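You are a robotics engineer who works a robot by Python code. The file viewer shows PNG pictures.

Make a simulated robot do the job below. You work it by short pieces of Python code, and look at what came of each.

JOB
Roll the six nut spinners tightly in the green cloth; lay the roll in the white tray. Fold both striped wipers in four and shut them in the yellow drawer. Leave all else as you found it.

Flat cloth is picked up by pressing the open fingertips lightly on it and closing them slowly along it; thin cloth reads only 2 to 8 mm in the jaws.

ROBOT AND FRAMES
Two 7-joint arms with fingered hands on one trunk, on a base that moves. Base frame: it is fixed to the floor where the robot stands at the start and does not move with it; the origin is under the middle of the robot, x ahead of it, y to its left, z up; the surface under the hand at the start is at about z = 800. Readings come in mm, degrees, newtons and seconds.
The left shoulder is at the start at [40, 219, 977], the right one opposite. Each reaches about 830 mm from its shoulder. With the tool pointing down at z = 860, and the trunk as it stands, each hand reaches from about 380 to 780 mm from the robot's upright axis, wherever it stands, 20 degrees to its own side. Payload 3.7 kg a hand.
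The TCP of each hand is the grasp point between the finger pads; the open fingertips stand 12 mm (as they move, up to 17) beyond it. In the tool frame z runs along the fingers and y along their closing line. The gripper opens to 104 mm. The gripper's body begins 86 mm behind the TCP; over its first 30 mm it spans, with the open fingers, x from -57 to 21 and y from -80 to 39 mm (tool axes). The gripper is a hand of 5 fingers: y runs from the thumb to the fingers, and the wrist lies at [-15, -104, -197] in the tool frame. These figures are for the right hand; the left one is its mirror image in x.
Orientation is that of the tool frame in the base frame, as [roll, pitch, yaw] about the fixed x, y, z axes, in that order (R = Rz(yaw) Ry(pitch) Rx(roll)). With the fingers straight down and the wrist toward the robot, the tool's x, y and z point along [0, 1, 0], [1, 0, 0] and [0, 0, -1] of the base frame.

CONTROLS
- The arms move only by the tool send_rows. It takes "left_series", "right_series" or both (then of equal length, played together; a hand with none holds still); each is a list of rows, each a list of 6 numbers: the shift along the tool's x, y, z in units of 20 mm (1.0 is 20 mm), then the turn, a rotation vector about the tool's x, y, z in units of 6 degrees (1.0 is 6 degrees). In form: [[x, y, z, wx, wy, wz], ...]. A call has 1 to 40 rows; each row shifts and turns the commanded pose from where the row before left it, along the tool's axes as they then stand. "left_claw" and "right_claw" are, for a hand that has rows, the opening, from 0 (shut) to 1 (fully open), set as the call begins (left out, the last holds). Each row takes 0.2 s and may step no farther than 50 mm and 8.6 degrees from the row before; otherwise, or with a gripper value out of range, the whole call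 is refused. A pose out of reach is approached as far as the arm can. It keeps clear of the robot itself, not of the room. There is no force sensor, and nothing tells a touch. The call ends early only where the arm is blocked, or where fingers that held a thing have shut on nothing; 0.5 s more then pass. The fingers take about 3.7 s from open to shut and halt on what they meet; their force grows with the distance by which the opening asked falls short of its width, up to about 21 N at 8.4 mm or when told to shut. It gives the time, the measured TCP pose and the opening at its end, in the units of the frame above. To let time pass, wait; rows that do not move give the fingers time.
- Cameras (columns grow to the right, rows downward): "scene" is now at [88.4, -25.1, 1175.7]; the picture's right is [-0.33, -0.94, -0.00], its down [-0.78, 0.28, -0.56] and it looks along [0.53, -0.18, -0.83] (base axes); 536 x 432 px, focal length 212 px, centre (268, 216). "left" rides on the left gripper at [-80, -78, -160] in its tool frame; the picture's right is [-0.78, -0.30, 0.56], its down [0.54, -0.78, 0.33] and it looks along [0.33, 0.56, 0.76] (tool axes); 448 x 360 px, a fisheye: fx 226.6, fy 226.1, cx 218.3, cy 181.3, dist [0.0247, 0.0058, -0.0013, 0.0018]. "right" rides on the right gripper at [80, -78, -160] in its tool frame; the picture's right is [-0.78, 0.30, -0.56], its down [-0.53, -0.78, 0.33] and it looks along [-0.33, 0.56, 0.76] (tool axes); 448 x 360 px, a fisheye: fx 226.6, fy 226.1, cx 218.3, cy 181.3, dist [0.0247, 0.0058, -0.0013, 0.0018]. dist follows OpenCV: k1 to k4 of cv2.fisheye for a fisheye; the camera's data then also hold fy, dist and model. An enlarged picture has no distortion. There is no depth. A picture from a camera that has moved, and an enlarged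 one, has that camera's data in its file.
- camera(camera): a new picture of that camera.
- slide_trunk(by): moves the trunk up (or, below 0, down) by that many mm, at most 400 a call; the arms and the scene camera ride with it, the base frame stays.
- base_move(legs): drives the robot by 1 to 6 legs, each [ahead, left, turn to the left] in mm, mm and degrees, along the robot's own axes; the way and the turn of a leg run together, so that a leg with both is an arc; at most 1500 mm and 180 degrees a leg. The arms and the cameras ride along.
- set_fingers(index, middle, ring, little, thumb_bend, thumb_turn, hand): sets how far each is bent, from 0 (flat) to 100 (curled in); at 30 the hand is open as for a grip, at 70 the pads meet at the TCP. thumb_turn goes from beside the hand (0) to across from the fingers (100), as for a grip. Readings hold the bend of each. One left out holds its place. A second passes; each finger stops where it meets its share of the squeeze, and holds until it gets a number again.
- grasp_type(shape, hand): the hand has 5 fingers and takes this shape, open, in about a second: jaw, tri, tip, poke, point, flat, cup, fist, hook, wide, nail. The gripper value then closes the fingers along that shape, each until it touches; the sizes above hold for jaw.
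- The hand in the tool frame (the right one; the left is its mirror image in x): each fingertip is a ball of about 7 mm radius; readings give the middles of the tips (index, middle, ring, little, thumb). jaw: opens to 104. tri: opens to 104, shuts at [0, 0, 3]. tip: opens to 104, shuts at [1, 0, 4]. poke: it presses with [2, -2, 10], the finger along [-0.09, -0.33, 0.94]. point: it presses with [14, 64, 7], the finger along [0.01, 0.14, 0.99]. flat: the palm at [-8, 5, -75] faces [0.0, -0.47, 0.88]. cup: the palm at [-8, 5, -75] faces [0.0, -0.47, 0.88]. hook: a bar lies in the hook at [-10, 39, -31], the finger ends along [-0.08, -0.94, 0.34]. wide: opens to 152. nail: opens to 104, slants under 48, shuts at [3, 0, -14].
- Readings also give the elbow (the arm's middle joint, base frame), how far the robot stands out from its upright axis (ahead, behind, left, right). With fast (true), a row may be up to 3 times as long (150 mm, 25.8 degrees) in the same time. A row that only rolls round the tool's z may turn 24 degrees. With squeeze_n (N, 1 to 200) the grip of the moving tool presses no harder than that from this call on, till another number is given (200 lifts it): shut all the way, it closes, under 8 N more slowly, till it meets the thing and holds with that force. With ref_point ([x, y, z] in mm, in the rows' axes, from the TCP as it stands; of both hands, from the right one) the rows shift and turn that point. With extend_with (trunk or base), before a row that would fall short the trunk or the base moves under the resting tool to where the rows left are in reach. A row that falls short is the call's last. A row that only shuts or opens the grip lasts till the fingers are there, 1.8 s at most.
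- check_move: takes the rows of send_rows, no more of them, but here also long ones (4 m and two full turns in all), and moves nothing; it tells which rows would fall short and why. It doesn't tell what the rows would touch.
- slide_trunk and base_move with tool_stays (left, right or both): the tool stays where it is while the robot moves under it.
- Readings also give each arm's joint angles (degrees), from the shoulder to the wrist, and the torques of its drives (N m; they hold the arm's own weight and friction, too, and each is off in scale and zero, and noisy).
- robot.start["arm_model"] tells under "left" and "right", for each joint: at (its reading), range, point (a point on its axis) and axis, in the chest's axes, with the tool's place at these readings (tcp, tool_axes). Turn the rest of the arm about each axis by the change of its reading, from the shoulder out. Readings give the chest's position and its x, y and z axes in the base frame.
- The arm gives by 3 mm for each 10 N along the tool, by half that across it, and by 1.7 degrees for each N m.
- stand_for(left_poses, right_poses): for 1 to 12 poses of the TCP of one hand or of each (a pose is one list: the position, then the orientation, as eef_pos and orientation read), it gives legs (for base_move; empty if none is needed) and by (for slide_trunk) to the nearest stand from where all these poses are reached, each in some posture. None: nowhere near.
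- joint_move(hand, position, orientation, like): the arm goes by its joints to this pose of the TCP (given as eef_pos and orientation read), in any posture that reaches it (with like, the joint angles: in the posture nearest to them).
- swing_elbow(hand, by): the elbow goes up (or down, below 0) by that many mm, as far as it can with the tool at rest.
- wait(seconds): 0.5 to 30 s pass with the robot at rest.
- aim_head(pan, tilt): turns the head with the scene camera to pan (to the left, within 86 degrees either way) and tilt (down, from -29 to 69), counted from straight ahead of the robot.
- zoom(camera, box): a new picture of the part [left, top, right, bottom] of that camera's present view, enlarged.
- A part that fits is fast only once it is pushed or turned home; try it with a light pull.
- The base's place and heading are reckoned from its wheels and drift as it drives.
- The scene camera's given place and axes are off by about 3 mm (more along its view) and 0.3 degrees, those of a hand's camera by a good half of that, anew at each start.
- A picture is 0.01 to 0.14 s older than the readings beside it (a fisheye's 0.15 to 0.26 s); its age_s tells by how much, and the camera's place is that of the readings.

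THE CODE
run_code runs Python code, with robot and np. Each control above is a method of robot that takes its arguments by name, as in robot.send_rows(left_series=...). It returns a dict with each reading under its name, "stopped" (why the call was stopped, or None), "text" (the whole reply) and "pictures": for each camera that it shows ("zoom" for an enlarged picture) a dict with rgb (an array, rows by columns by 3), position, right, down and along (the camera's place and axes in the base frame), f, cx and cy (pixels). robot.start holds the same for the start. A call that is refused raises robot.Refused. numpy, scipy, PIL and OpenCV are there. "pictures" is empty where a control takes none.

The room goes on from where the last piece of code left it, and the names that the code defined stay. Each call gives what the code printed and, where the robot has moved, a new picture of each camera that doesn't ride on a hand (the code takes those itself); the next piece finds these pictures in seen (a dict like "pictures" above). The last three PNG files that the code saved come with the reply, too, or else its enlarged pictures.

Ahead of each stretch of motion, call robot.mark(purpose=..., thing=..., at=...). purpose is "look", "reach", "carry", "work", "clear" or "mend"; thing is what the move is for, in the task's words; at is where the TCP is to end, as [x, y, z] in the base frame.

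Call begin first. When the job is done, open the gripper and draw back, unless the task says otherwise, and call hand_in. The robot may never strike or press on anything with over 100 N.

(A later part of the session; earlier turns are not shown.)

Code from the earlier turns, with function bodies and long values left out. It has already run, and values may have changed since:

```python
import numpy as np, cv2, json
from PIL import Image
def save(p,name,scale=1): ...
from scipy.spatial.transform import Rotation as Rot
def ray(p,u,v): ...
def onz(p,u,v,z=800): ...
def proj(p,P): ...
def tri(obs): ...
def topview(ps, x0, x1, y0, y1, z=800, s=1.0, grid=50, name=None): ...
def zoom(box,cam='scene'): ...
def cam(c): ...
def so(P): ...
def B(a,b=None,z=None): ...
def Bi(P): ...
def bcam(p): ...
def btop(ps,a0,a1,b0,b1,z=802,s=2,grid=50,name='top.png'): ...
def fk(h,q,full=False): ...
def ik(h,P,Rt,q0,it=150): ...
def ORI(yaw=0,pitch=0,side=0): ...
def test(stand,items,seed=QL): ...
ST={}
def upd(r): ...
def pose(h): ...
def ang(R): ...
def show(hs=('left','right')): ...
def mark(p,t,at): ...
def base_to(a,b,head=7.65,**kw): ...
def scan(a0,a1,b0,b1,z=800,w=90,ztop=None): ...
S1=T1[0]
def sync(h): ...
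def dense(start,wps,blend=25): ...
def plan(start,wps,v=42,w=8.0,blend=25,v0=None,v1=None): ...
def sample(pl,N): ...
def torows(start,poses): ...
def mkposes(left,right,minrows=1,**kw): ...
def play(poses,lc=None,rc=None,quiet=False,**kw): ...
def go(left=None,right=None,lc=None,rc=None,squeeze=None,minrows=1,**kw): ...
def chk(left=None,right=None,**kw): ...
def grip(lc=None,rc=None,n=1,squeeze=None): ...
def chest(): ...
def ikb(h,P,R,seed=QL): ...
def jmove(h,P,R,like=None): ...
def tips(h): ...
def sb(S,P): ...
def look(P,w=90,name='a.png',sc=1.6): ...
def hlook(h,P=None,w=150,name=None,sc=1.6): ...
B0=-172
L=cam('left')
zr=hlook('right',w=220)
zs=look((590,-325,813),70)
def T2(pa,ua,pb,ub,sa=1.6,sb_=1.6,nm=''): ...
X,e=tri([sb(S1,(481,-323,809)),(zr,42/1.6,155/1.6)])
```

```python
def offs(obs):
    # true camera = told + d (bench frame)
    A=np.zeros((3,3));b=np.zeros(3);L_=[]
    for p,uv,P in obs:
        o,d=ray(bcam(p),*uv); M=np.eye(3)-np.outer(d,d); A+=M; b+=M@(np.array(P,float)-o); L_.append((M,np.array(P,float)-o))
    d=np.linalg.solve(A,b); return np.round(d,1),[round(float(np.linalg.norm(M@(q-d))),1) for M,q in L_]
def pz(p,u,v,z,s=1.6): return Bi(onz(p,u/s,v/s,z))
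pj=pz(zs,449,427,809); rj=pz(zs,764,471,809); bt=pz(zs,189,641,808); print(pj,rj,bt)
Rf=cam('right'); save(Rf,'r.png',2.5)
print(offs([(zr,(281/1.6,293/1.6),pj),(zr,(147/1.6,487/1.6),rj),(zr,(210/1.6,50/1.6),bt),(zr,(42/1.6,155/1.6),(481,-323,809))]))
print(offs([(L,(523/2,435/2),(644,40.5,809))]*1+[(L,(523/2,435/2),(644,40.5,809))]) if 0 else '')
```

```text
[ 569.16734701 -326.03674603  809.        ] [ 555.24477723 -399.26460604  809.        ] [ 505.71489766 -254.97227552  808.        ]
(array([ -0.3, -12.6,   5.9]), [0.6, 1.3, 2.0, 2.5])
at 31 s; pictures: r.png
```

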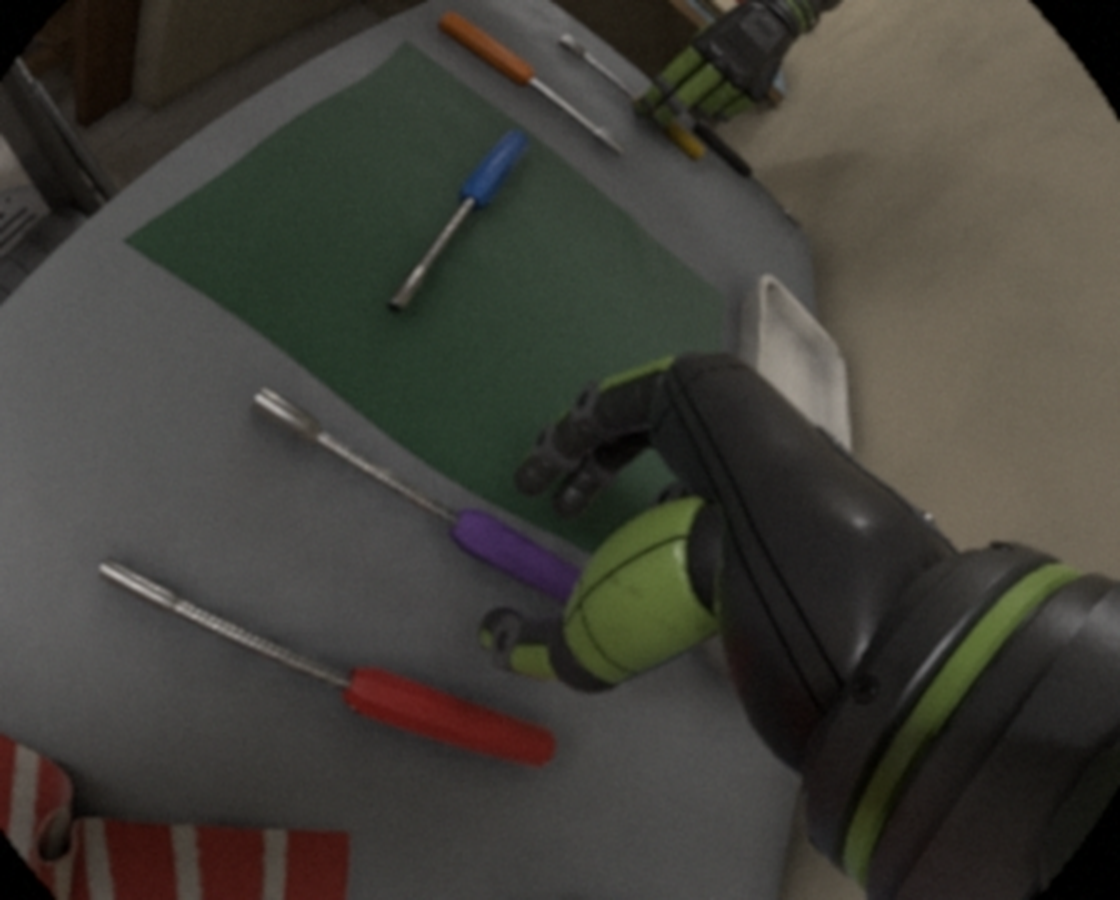

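```python
from scipy.optimize import least_squares
def pnp(p,obs,s=1,wrot=0.0):
    pb=bcam(p)
    def mk(x):
        q=dict(pb); Rr=Rot.from_rotvec(np.radians(x[3:])).as_matrix(); q['position']=pb['position']+x[:3]
        for k in('right','down','along'): q[k]=Rr@pb[k]
        return q
    f=lambda x: np.r_[np.concatenate([proj(mk(x),P)-np.array(uv)/s for uv,P in obs]),wrot*x[3:]]
    r=least_squares(f,np.zeros(6)); return r.x,np.round(r.fun,1)
obs=[((126,241),(391,-294,800)),((405,43),(394,-42,800)),((102,570),(467,-402.5,808)),((347,685),rj),((259,400),(481,-323.5,809)),((455,520),pj),((397,305),bt),((532,80),(481,4,809))]
x,res=pnp(Rf,obs,2.5); print(np.round(x,2),res)
camb=Bi(Rf['position']); P,R=pose('right'); Rr=Rot.from_rotvec(np.radians(x[3:])).as_matrix()
print('true tcp - told',camb+x[:3]+Rr@(P-camb)-P)
def overlay(p,pts,name='a.png',sc=1.6,r=7):
    im=cv2.resize(p['rgb'],None,fx=sc,fy=sc,interpolation=cv2.INTER_CUBIC)
    for X in pts:
        uv=proj(p,B(X))*sc; u2=proj(p,B(X)+r*np.array(p['right']))*sc
        cv2.circle(im,(int(round(uv[0])),int(round(uv[1]))),max(2,int(np.linalg.norm(u2-uv))),(255,255,0),1)
    Image.fromarray(im).save(name)
overlay(zs,tips('right')[[0,1,4]]); overlay(zr,tips('right')[[0,1,4]],'r.png')
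z2=look((580,119,813),70,'b.png'); overlay(z2,tips('left')[[0,1,4]],'b.png')
```

```text
[ 5.61 -9.85  6.97 -0.71  1.69  0.08] [-0.4  0.4 -0.3 -0.4  0.7 -1.4 -0.1  0.7 -0.3 -1.4  1.1  0.8 -0.8  1.7
  0.  -0.5 -0.   0.   0. ]
true tcp - told [  0.73516447 -11.74161591   3.71769901]
at 31 s; pictures: a.png, r.png, b.png
```

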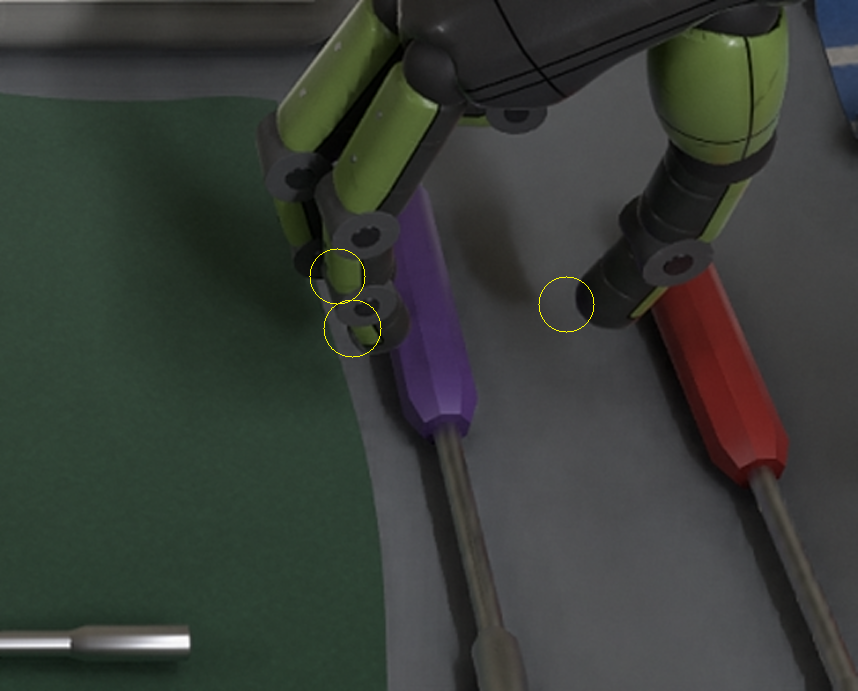

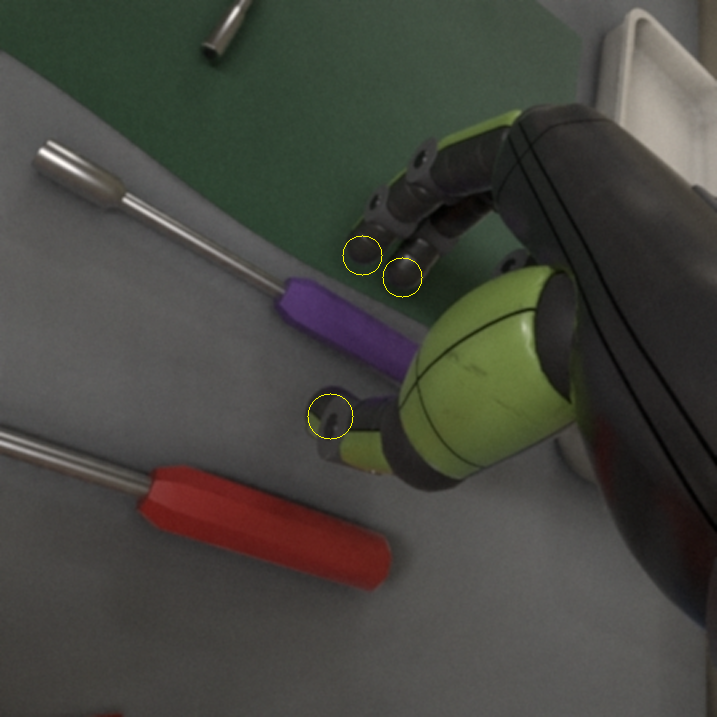

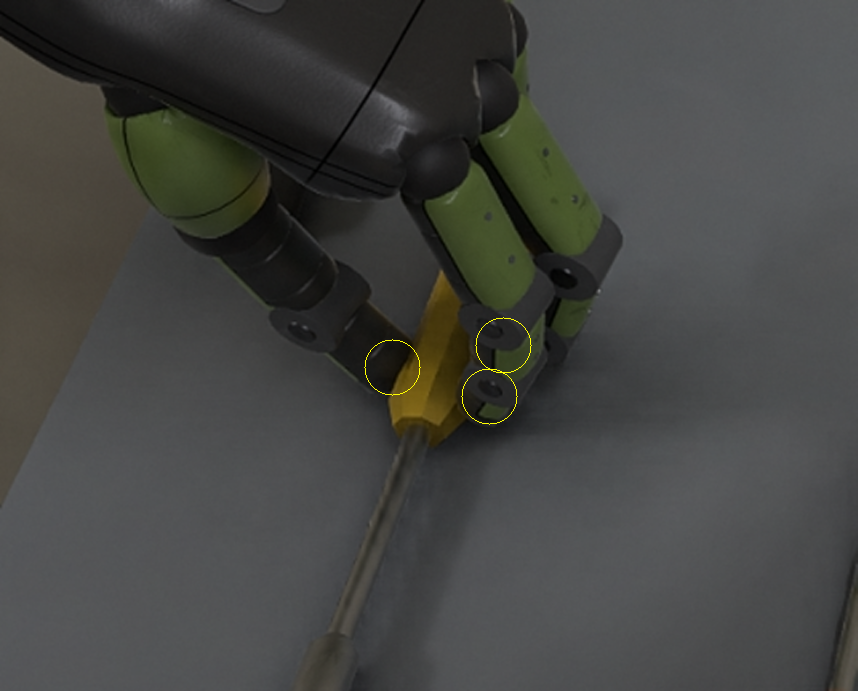

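```python
mark('reach','purple nut spinner',(592,-317.5,808))
go(right=[((592,-317.5,826),ORI(89.3)),((592,-317.5,808.5),None)],rc=29,v=9,blend=5)
grip(rc=0,squeeze=10)
print(ST['right_fingertips'])
zr=hlook('right',w=220); zs=look((590,-325,813),70)
```

```text
right 4 rows -> [ 591.8 -316.9  810.7] [89.1  0.2  0.1] err [-0.2  0.6  2.2] 0.3 open 27.7
right 1 rows -> [ 591.8 -315.8  811.7] [89.1  0.2  0.1] err [-0.2  1.7  3.2] 0.3 open 10.5
[[8.9, 8.6, 4.8], [-7.9, 11.0, 3.9], [-24.7, -7.2, -60.5], [-36.8, -6.9, -67.0], [0.0, -16.0, 3.2]]
at 34 s; pictures: scene, r.png, a.png
```

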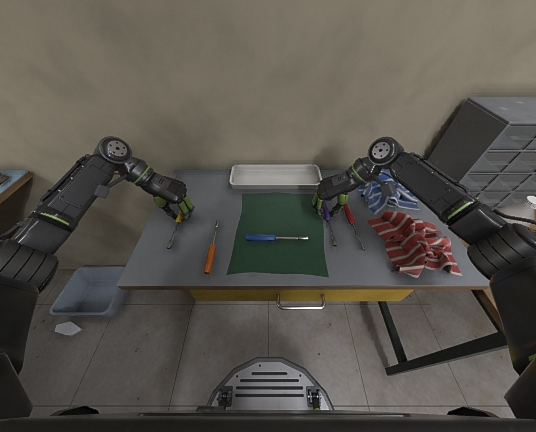

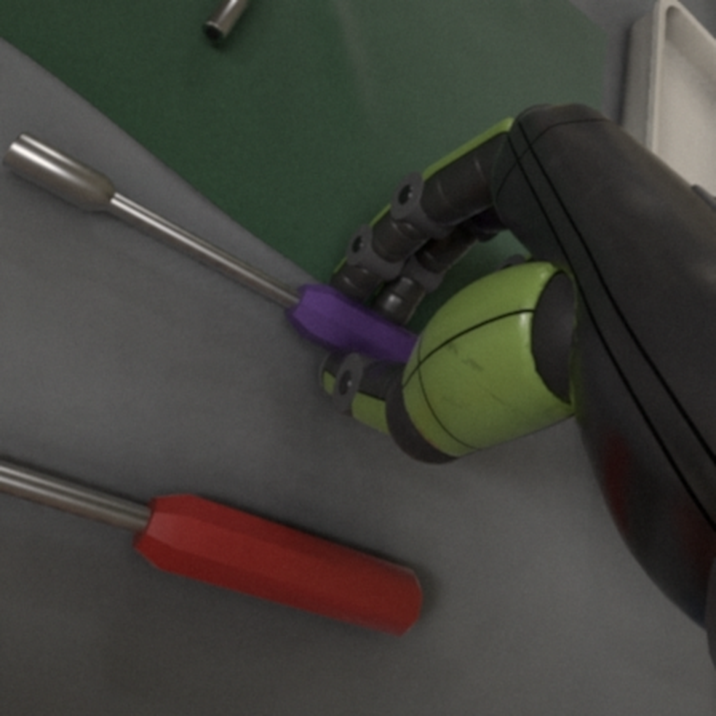

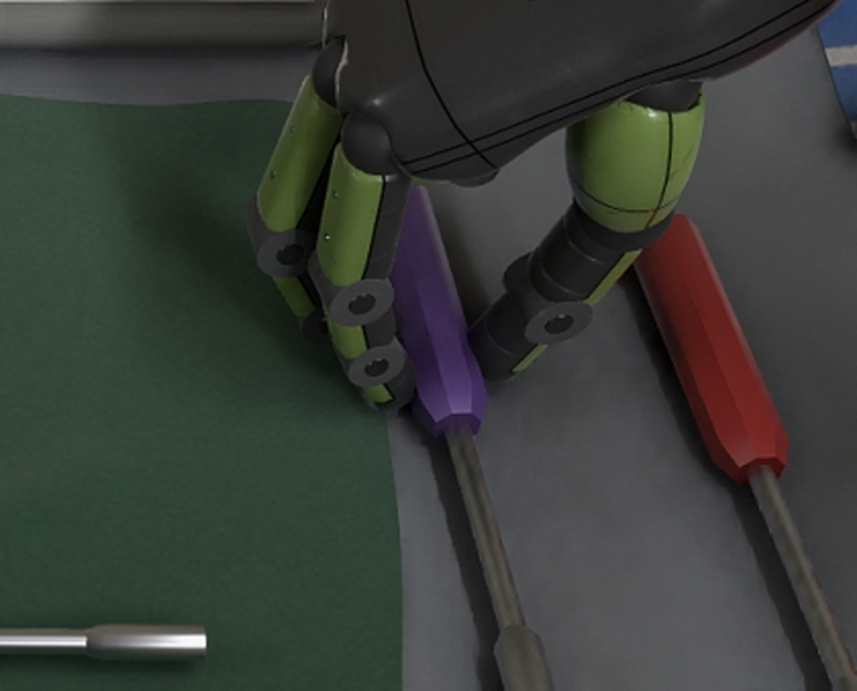

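```python
def inhand(h,p,uJ,uT,z,s=1.6):
    P,R=pose(h); J=pz(p,*uJ,z,s); T=pz(p,*uT,z,s); j=R.T@(J-P); t=R.T@(T-P); print(h,'J',np.round(j,1),'T',np.round(t,1),'len',round(np.linalg.norm(t-j),1),'ang',round(np.degrees(np.arctan((t-j)[1]/(t-j)[0])),1)); return j,t
IH={}
IH['right']=inhand('right',zr,(296,302),(12,150),809)
zl=hlook('left',w=260)
zs=look((500,B0,813),110,'a.png')
btop(scan(380,710,-320,-30),380,710,-340,-20,z=809,s=3,grid=20,name='b.png');
```

```text
right J [24.1 -2.7  2.7] T [109.6  -6.6   2.9] len 85.6 ang -2.6
at 34 s; pictures: l.png, a.png, b.png
```

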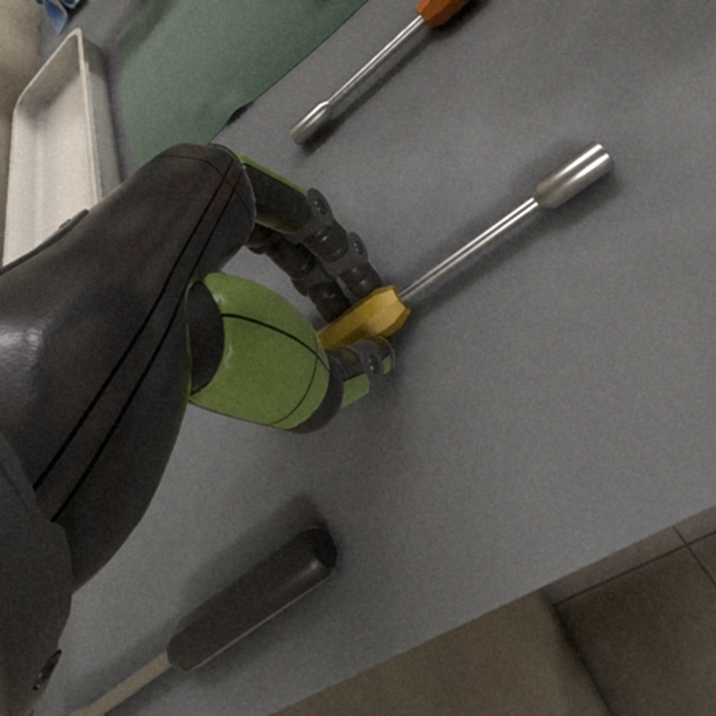

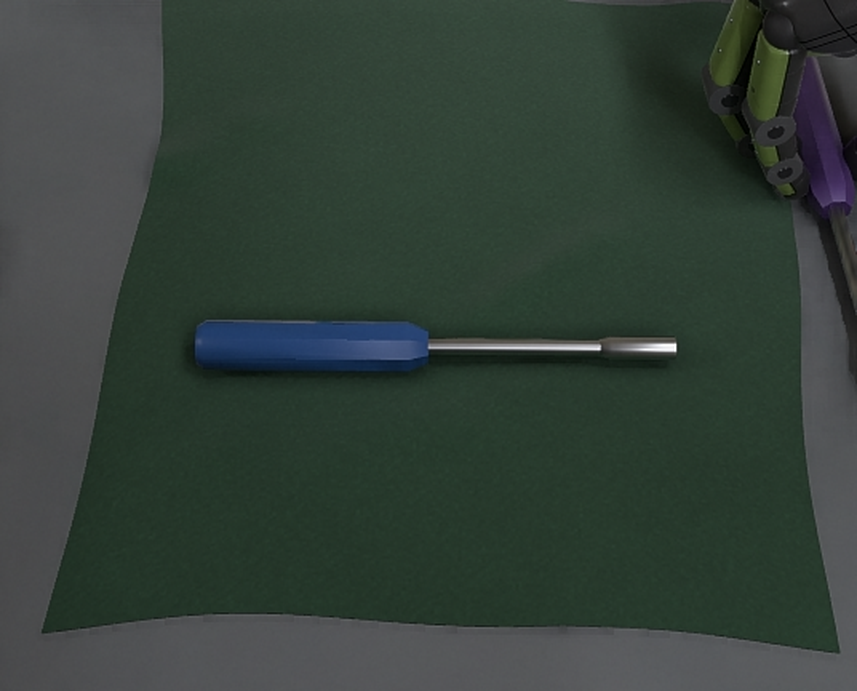

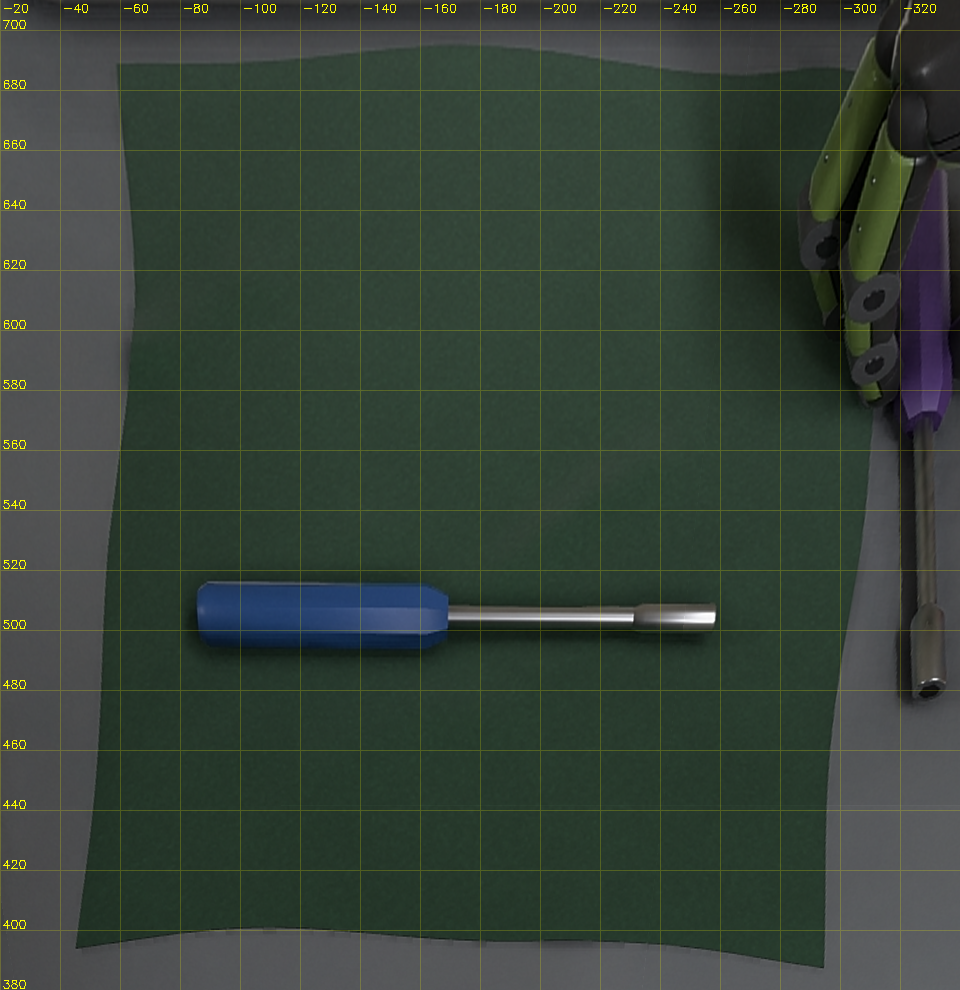

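```python
IH['left']=inhand('left',zl,(400,299),(602,156),808.5)
def place_pose(h,J,skew=0,pitch=15):
    # skew: tool axis turned left (deg) from the b axis
    j,t=IH[h]; d=(t-j)/np.linalg.norm(t-j); d=d*np.sign(d[0])
    R0_=ORI(0); d0=R0_@d; yaw0=np.degrees(np.arctan2(d0[0],d0[1]))
    R=Rot.from_euler('z',skew,degrees=True).as_matrix()@Rot.from_euler('y',-pitch,degrees=True).as_matrix()@Rot.from_euler('z',yaw0,degrees=True).as_matrix()@R0_
    return np.array(J,float)-R@j,R
P,R=place_pose('right',(519,-178,832),0,18); print(P,ang(R),R@(IH['right'][1]-IH['right'][0]))
mark('carry','purple nut spinner',P-[0,0,15])
go(right=[((592,-317,850),ORI(86))],v0=8)
look((560,-280,813),110,'b.png')
print(ST['right_fingertips'])
```

```text
left J [-21.    0.3   2.2] T [-107.3    6.9    2. ] len 86.5 ang -4.4
[ 519.71937592 -202.19365687  835.1068881 ] [-2.7 18.   0.8] [ 4.19388545e-02  8.55755410e+01 -1.29074522e-01]
right 3 rows -> [ 592.1 -316.8  849.8] [85.8 -0.1  0. ] err [ 0.1  0.2 -0.2] 0.2 open 10.5
[[8.9, 8.6, 4.8], [-7.9, 11.0, 3.9], [-25.7, -4.8, -65.1], [-37.1, -5.5, -70.6], [0.0, -16.0, 3.2]]
at 35 s; pictures: scene, b.png
```

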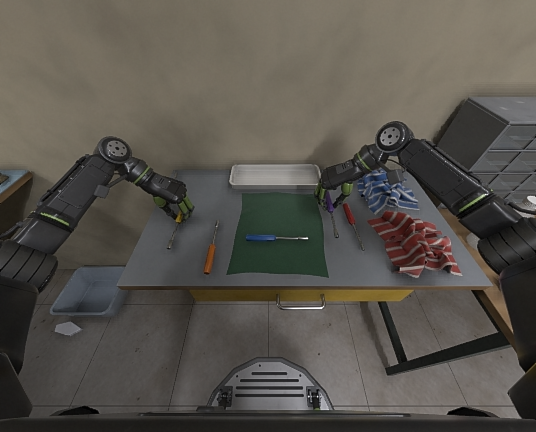

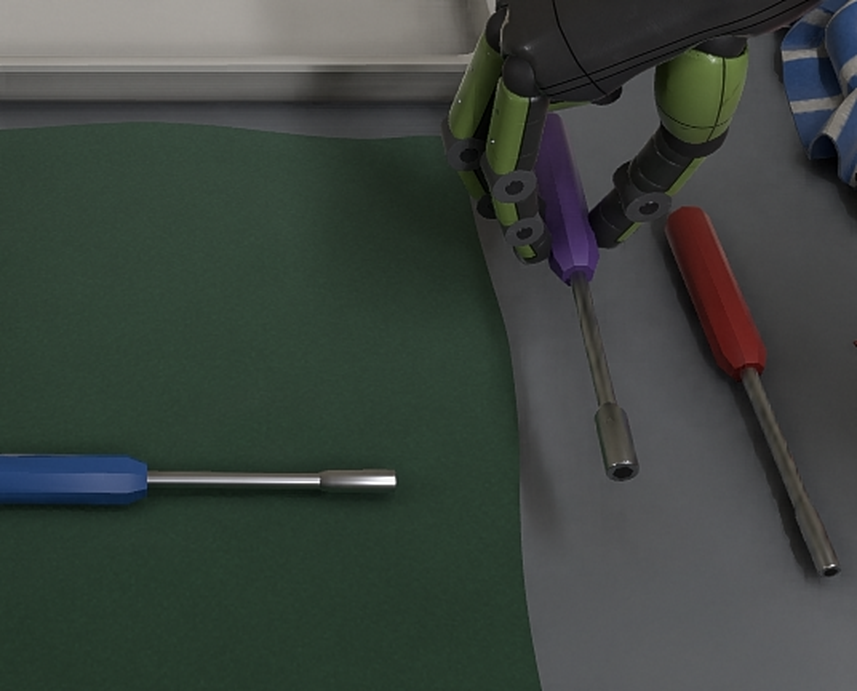

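```python
r=chk(right=[(P+[8,-10,22],None if 0 else Rot.from_euler('z',6,degrees=True).as_matrix()@R),(P,R)],v1=12)
go(right=[(P+[8,-10,22],Rot.from_euler('z',6,degrees=True).as_matrix()@R),(P,R)],v1=12)
show(['right'])
zs=look((515,B0,813),110); zr=hlook('right',w=260)
```

```text
12 rows: every row is in reach
right fingertips at the last pose, as now bent (base frame): [[552.0, -121.0, 834.0], [555.0, -138.0, 835.0], [520.0, -159.0, 895.0], [518.0, -171.0, 899.0], [528.0, -132.0, 827.0]]
right 12 rows -> [ 520.  -201.5  835.2] [-2.7 17.8  0.8] err [0.3 0.7 0.1] 0.2 open 10.5
right [ 520.  -201.5  835.2] [-2.7 17.8  0.8] open 10.5 tri q [  50.   26.  -68.  125.    4. -100.   73.] elb [ 325. -489.  900.]
t 38.0 base [  57.3 -149.5] 7.5 chest z 1081.4
at 38 s; pictures: scene, a.png, r.png
```

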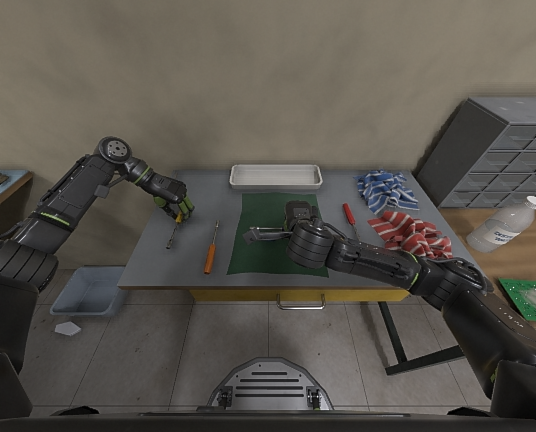

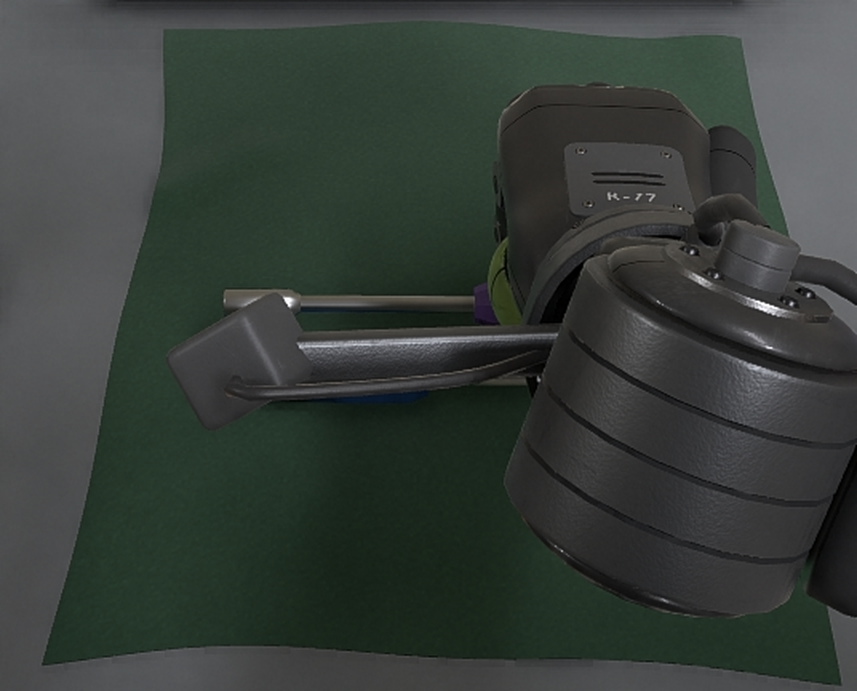

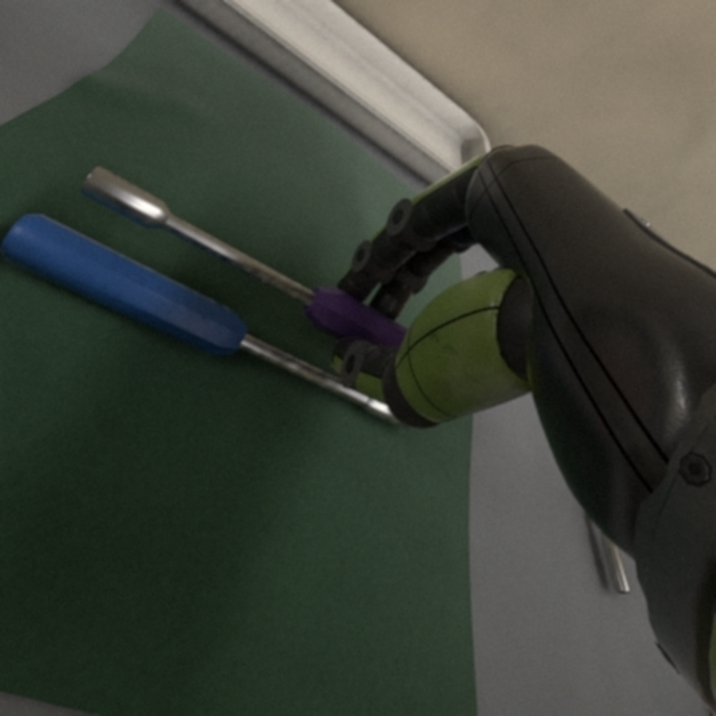

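```python
print(pz(zs,474,303,832),pz(zs,224,301,832))
print('blue J by hand cam',pz(zr,243,341,809.5),'purple J',pz(zr,312,303,832),'tip',pz(zr,90,181,832))
for pit in (0,-10,-15,-20):
    P2,R2=place_pose('right',(519,-178,817),0,pit); print(pit,ikb('right',P2,R2,ST['right_joint angles']))
P2,R2=place_pose('right',(519,-178,817),0,-14); chk(right=[(P2,R2)]);
```

```text
[ 520.70870033 -185.06073771  832.        ] [521.54270426 -96.42257978 832.        ]
blue J by hand cam [ 505.5833351  -163.58281213  809.5       ] purple J [ 518.52385837 -177.73474143  832.        ] tip [519.82712402 -92.14565328 832.        ]
0 (array([ 75.70238452,  29.27717631, -86.83050963, 115.37976342,
        40.07945094, -90.19005432,  87.44540793]), np.float64(2.8074525108779297e-13), np.float64(24.809945680533616))
-10 (array([ 81.53388471,  28.17440621, -89.41444633, 108.14272833,
        54.93894896, -86.05013504,  83.56992143]), np.float64(1.7332322972043698e-13), np.float64(28.9498649565395))
-15 (array([ 83.2974434 ,  27.28628645, -90.13654267, 103.97738684,
        61.60792668, -84.91626995,  80.42937159]), np.float64(2.6588414630401924e-13), np.float64(30.083730053639812))
-20 (array([ 84.56884223,  26.17748296, -90.72251498,  99.47780452,
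        67.88796787, -84.40298988,  76.85378021]), np.float64(3.4553521194131313e-13), np.float64(30.597010123480175))
4 rows: every row is in reach
right fingertips at the last pose, as now bent (base frame): [[552.0, -121.0, 813.0], [554.0, -138.0, 813.0], [557.0, -154.0, 884.0], [558.0, -166.0, 889.0], [527.0, -132.0, 820.0]]
at 38 s; pictures: scene
```

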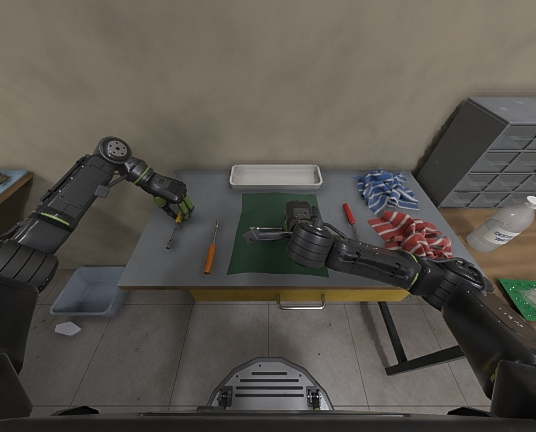

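```python
P2,R2=place_pose('right',(518.5,-172,816.5),0,-14)
mark('carry','purple nut spinner',P2)
go(right=[(P2,R2)],w=7)
mark('clear','purple nut spinner',P2+[0,0,45])
grip(rc=26)
zr=hlook('right',w=260,name='b.png')
mark('reach','red nut spinner',(579,-388,835))
go(right=[(P2+[0,-2,50],Rot.from_euler('z',3,degrees=True).as_matrix()@R2),((575,-380,868),ORI(88)),((579,-388,832),ORI(92.8))],rc=34,v0=12,v1=12)
zr=hlook('right',w=260)
zs=look((515,B0,813),110)
```

```text
right 5 rows -> [ 520.6 -196.   818.3] [ -2.7 -14.2  -0.7] err [-0.1  0.2 -0.5] 0.2 open 10.5
right 1 rows -> [ 521.1 -196.   818.6] [ -2.7 -14.   -0.7] err [ 0.4  0.2 -0.2] 0.1 open 25.0
right 15 rows -> [ 578.8 -388.4  831.5] [92.7 -0.2  0.2] err [-0.2 -0.4 -0.5] 0.3 open 31.2
at 45 s; pictures: scene, b.png, r.png, a.png
```

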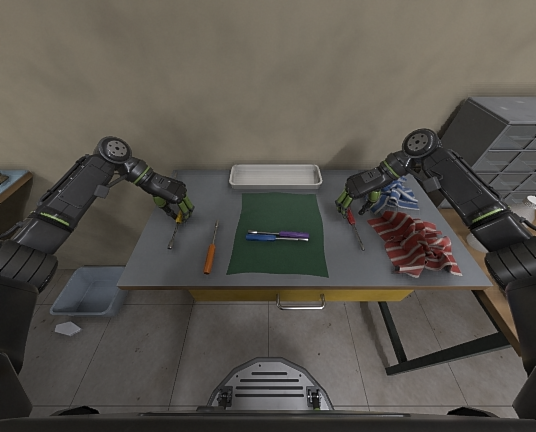

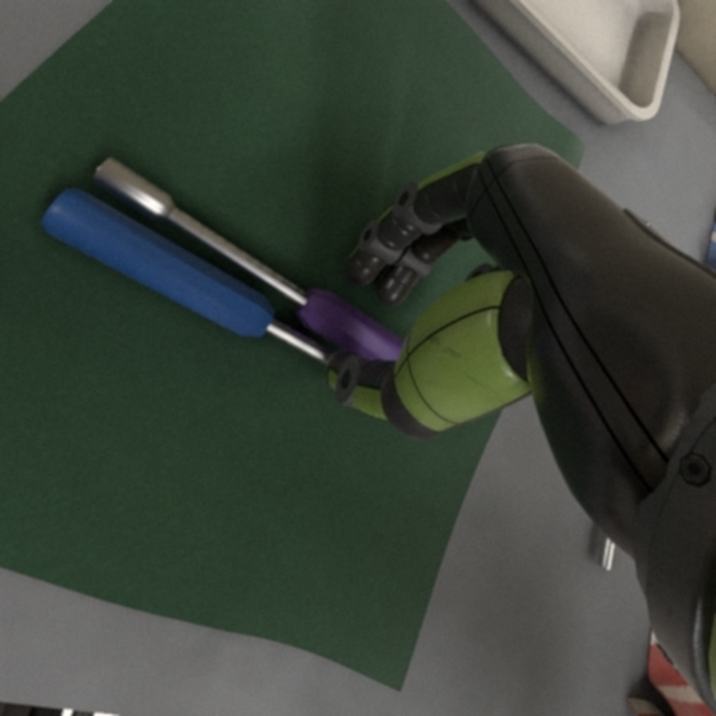

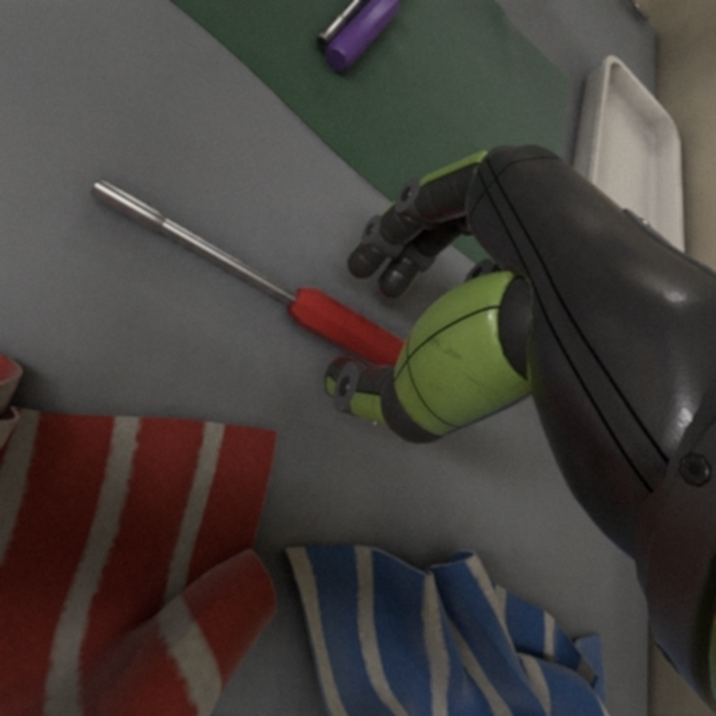

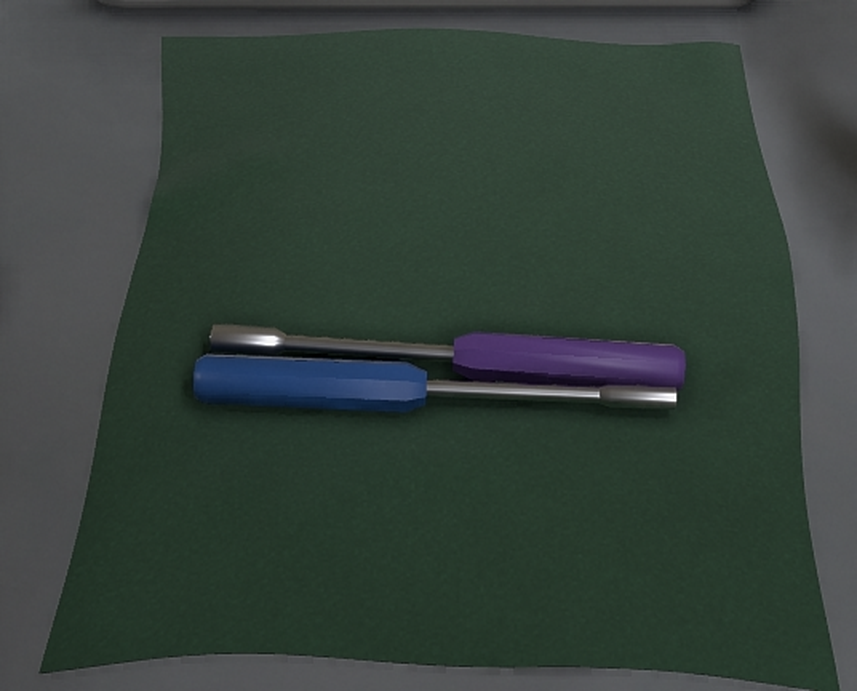

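```python
print(pz(zs,209,338,808),pz(zs,455,353,810),pz(zs,684,367,810))
J=pz(zr,293,301,809); T=pz(zr,98,187,809); print(J,T)
u=(J-T)/np.linalg.norm(J-T); G=J+24*u; yawr=90+np.degrees(np.arctan2(u[1],u[0])); print(G,yawr)
P2,R2=place_pose('left',(533.5,-169,819.5),-2.9,-18); print(P2,ang(R2))
mark('carry','yellow nut spinner',P2)
go(right=[((G[0],G[1],812),ORI(yawr))],v=12)
grip(rc=0,squeeze=10); print(ST['right_fingertips'])
go(left=[((580,112,862),ORI(-91)),(P2+[4,14,42],Rot.from_euler('z',-5,degrees=True).as_matrix()@R2),(P2+[0,0,10],R2)],v0=9,v1=10)
zl=hlook('left',w=260); zr=hlook('right',w=260); zs=look((515,B0,813),110)
print(ST['left_fingertips'])
```

```text
[526.85043575 -89.81749443 808.        ] [ 518.47992316 -179.77536346  810.        ] [ 512.19156488 -262.0849362   810.        ]
[ 554.27178808 -387.46401957  809.        ] [ 469.51348301 -391.19122092  809.        ]
[ 578.24861664 -386.4096513   809.        ] 92.51792922076459
[ 536.51399496 -148.13793295  821.14047406] [ -7.5 -17.9  -1.4]
right 2 rows -> [ 578.3 -386.7  812. ] [92.6 -0.2  0.2] err [ 0.  -0.3  0. ] 0.3 open 31.2
right 1 rows -> [ 578.2 -386.4  811.6] [92.7 -0.2  0.2] err [-0.  -0.  -0.4] 0.3 open 9.8
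[[9.2, 10.9, 4.2], [-8.7, 13.1, 3.5], [-24.9, -6.4, -61.5], [-36.1, -7.5, -67.6], [-0.8, -14.8, 2.6]]
left 15 rows -> [ 535.9 -147.8  832. ] [ -7.6 -17.9  -1.2] err [-0.6  0.4  0.9] 0.3 open 14.4
[[-8.0, 15.7, 2.2], [8.1, 12.8, 3.6], [24.8, -3.8, -66.3], [36.5, -5.2, -71.3], [-0.8, -12.8, 3.3]]
at 51 s; pictures: scene, l.png, r.png, a.png
```

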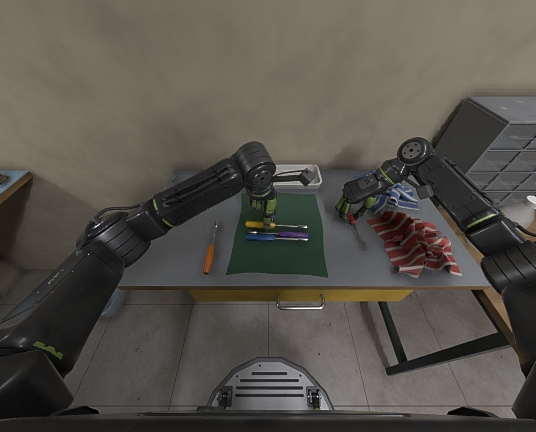

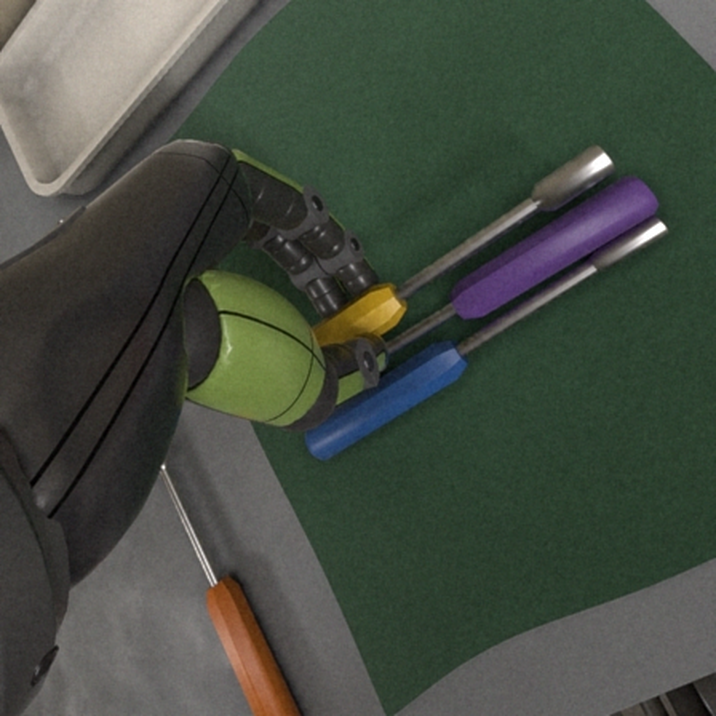

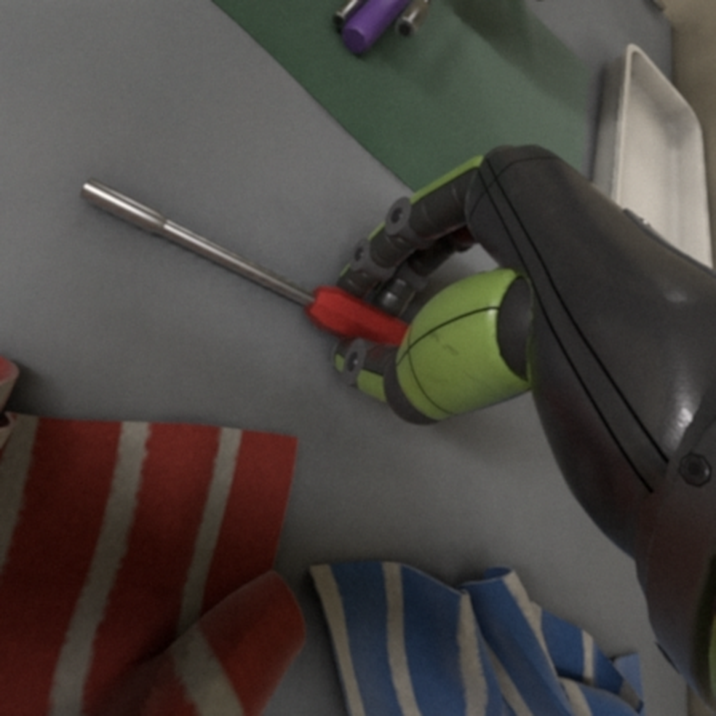

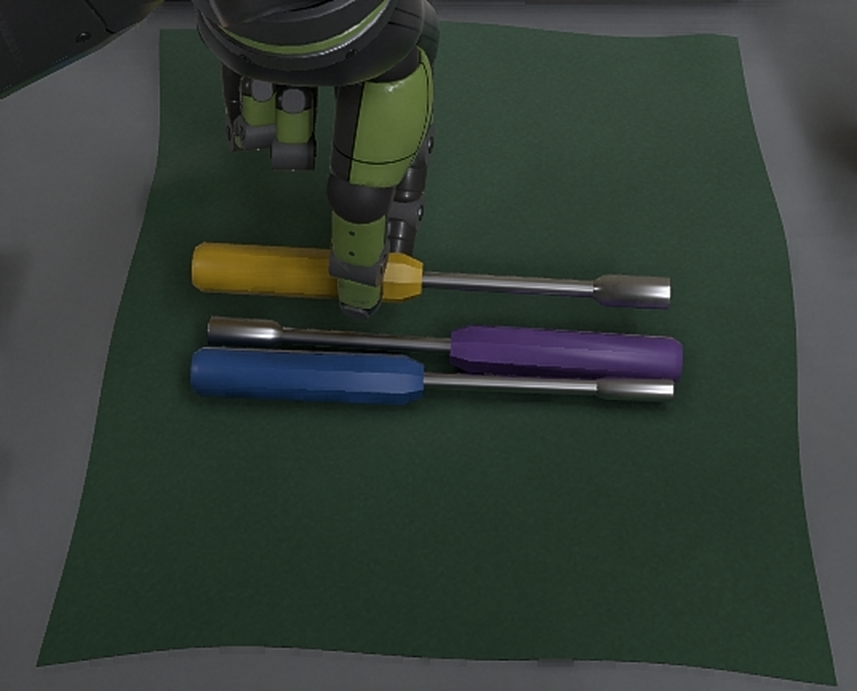

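```python
IH['right']=inhand('right',zr,(311,302),(85,190),809)
yj=T2(zs,(422,277),zl,(402,297),nm='yelJ'); yt=T2(zs,(670,292),zl,(604,159),nm='yelT')
print(pz(zs,422,277,830),pz(zs,670,292,830))
T2(zs,(451,345),zl,(455,305),nm='purJ');T2(zs,(423,379),zl,(461,352),nm='blueJ');T2(zs,(673,390),zl,(663,226),nm='blueT');
```

```text
right J [24.1 -3.4  2.8] T [108.6  -9.7   3.1] len 84.7 ang -4.3
yelJ [ 532.6 -169.6  831.1] [1.1 1.1]
yelT [ 526.4 -255.9  831. ] [1. 1.]
[ 534.30385215 -168.71307176  830.        ] [ 527.29737111 -257.22327742  830.        ]
purJ [ 520.  -180.   807.9] [0.6 0.6]
blueJ [ 503.9 -169.9  808.9] [1.1 1.1]
blueT [ 498.4 -257.1  810.5] [0.3 0.3]
at 51 s; pictures: none, as the robot has not moved
```

```python
P3=P2+[2.5,0,-1.2]
mark('carry','yellow nut spinner',P3)
go(left=[(P3,R2)],v=7)
mark('clear','yellow nut spinner',P3+[0,0,45])
grip(lc=28)
print(ikb('left',(686,187,812),ORI(-85.3,0,13),ST['left_joint angles']))
mark('reach','black nut spinner',(686,187,832))
go(left=[(P3+[0,2,50],Rot.from_euler('z',-3,degrees=True).as_matrix()@R2),((675,178,868),ORI(-82,0,12)),((684,186.5,832),ORI(-85.3,0,13))],lc=34,v0=12,v1=12)
zl=hlook('left',w=260); zs=look((515,B0,813),110); z2=look((686,187,813),70,'b.png')
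```

```text
left 2 rows -> [ 538.6 -147.8  821. ] [ -7.7 -17.9  -1.2] err [-0.4  0.3  1.1] 0.4 open 14.4
left 1 rows -> [ 538.5 -147.7  821.3] [ -7.7 -17.9  -1.2] err [-0.5  0.4  1.4] 0.4 open 28.5
(array([ 71.73590398,  33.65222644, -49.54212022,  32.24248708,
        94.6066094 , -82.98857975, -98.82986973]), np.float64(2.255832987291725e-13), np.float64(30.24248708446334))
left 14 rows -> [683.2 187.5 833.4] [-85.6   0.3  13.1] err [-0.8  1.   1.4] 0.4 open 33.9
at 56 s; pictures: scene, l.png, a.png, b.png
```

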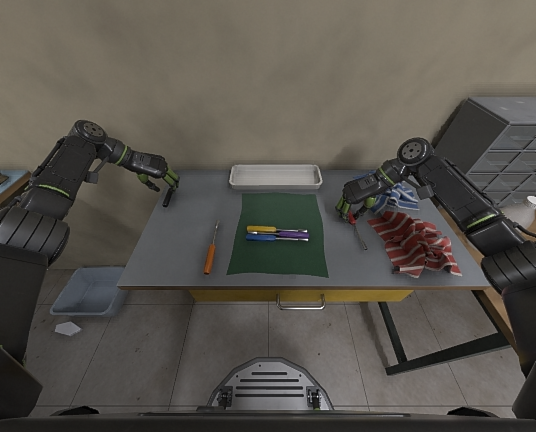

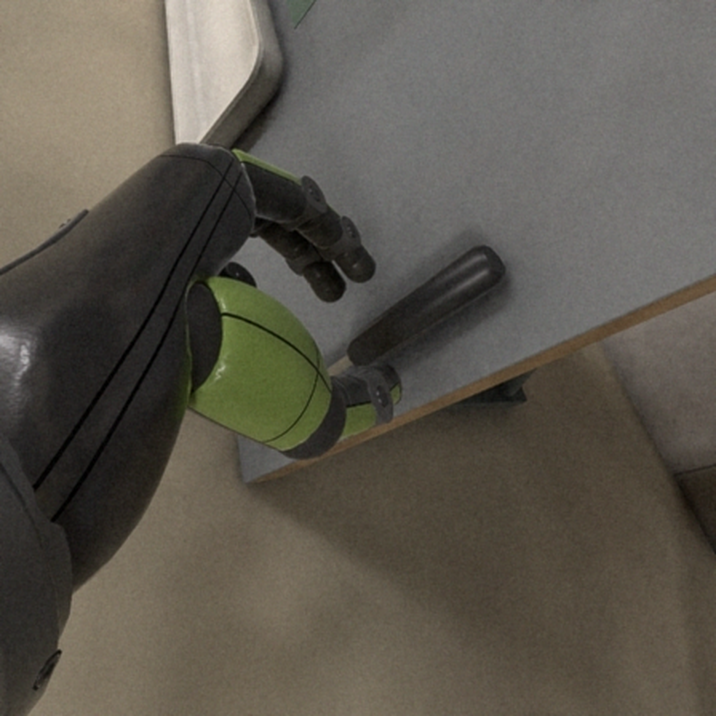

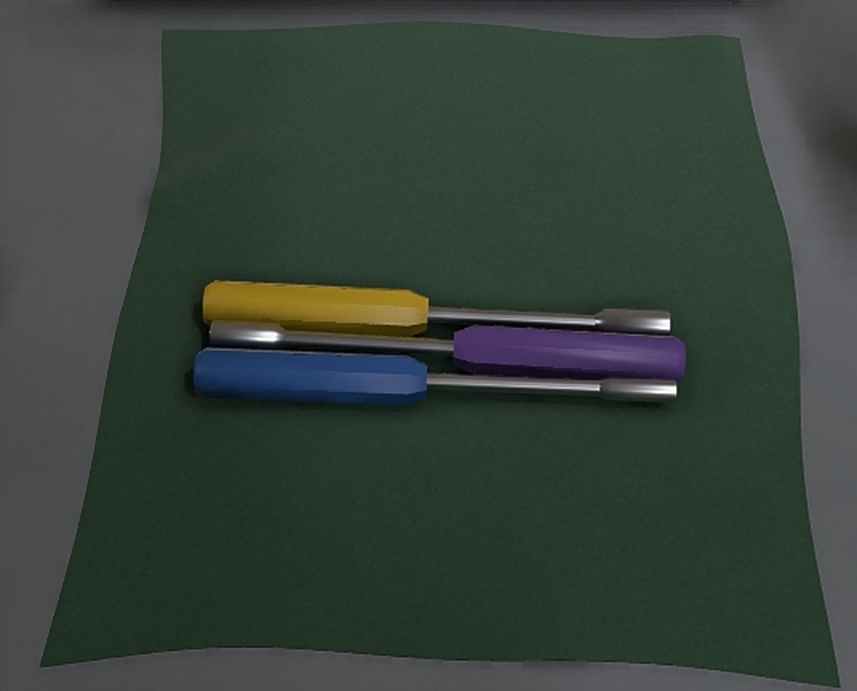

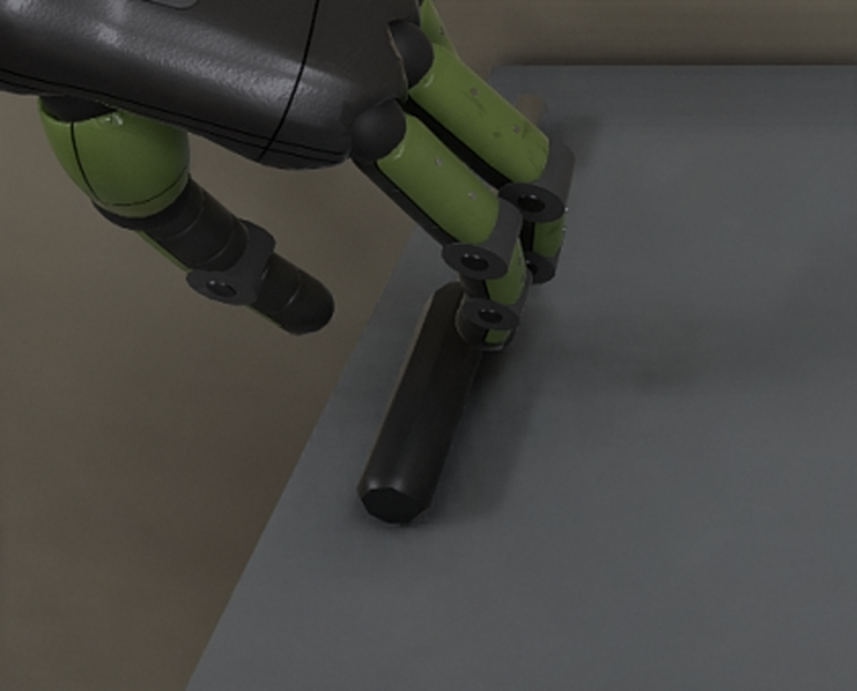

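```python
print(pz(zs,203,303,810.5),pz(zs,428,314,810),pz(zs,670,321,809))
print('black by hand cam',pz(zl,350,357,808),pz(zl,497,262,808))
mark('reach','black nut spinner',(686,187,811))
go(left=[((686.5,186.3,810.3),ORI(-85.3,0,13))],v=12)
grip(lc=0,squeeze=10); print(ST['left_fingertips'])
P2,R2=place_pose('right',(550.5,-173,818),-2.2,-18); print(P2,ang(R2))
mark('carry','red nut spinner',P2)
go(right=[((578,-380,862),ORI(88)),(P2+[4,-14,42],Rot.from_euler('z',5,degrees=True).as_matrix()@R2),(P2+[0,0,10],R2)],v0=9,v1=10)
zl=hlook('left',w=260); zr=hlook('right',w=260); zs=look((515,B0,813),110)
```

```text
[538.23513004 -86.93123159 810.5       ] [ 533.47889605 -170.25731259  810.        ] [ 531.01372056 -259.41880676  809.        ]
black by hand cam [713.81831509 187.34739445 808.        ] [629.09349705 185.55151586 808.        ]
left 2 rows -> [686.3 187.3 811.4] [-85.5   0.2  13.1] err [-0.2  1.   1.1] 0.3 open 33.9
left 1 rows -> [686.3 187.3 811.7] [-85.5   0.2  13.1] err [-0.2  1.   1.4] 0.3 open 12.5
[[-9.1, 12.9, 3.9], [8.0, 11.9, 3.7], [25.3, -6.7, -60.4], [35.8, -7.4, -67.4], [0.2, -13.9, 2.6]]
[ 551.92512554 -197.37282351  820.17315828] [ -6.7 -17.9  -1.4]
right 16 rows -> [ 552.  -197.9  830.4] [ -6.8 -18.   -1.6] err [ 0.  -0.6  0.2] 0.2 open 10.5
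at 64 s; pictures: scene, l.png, r.png, a.png
```

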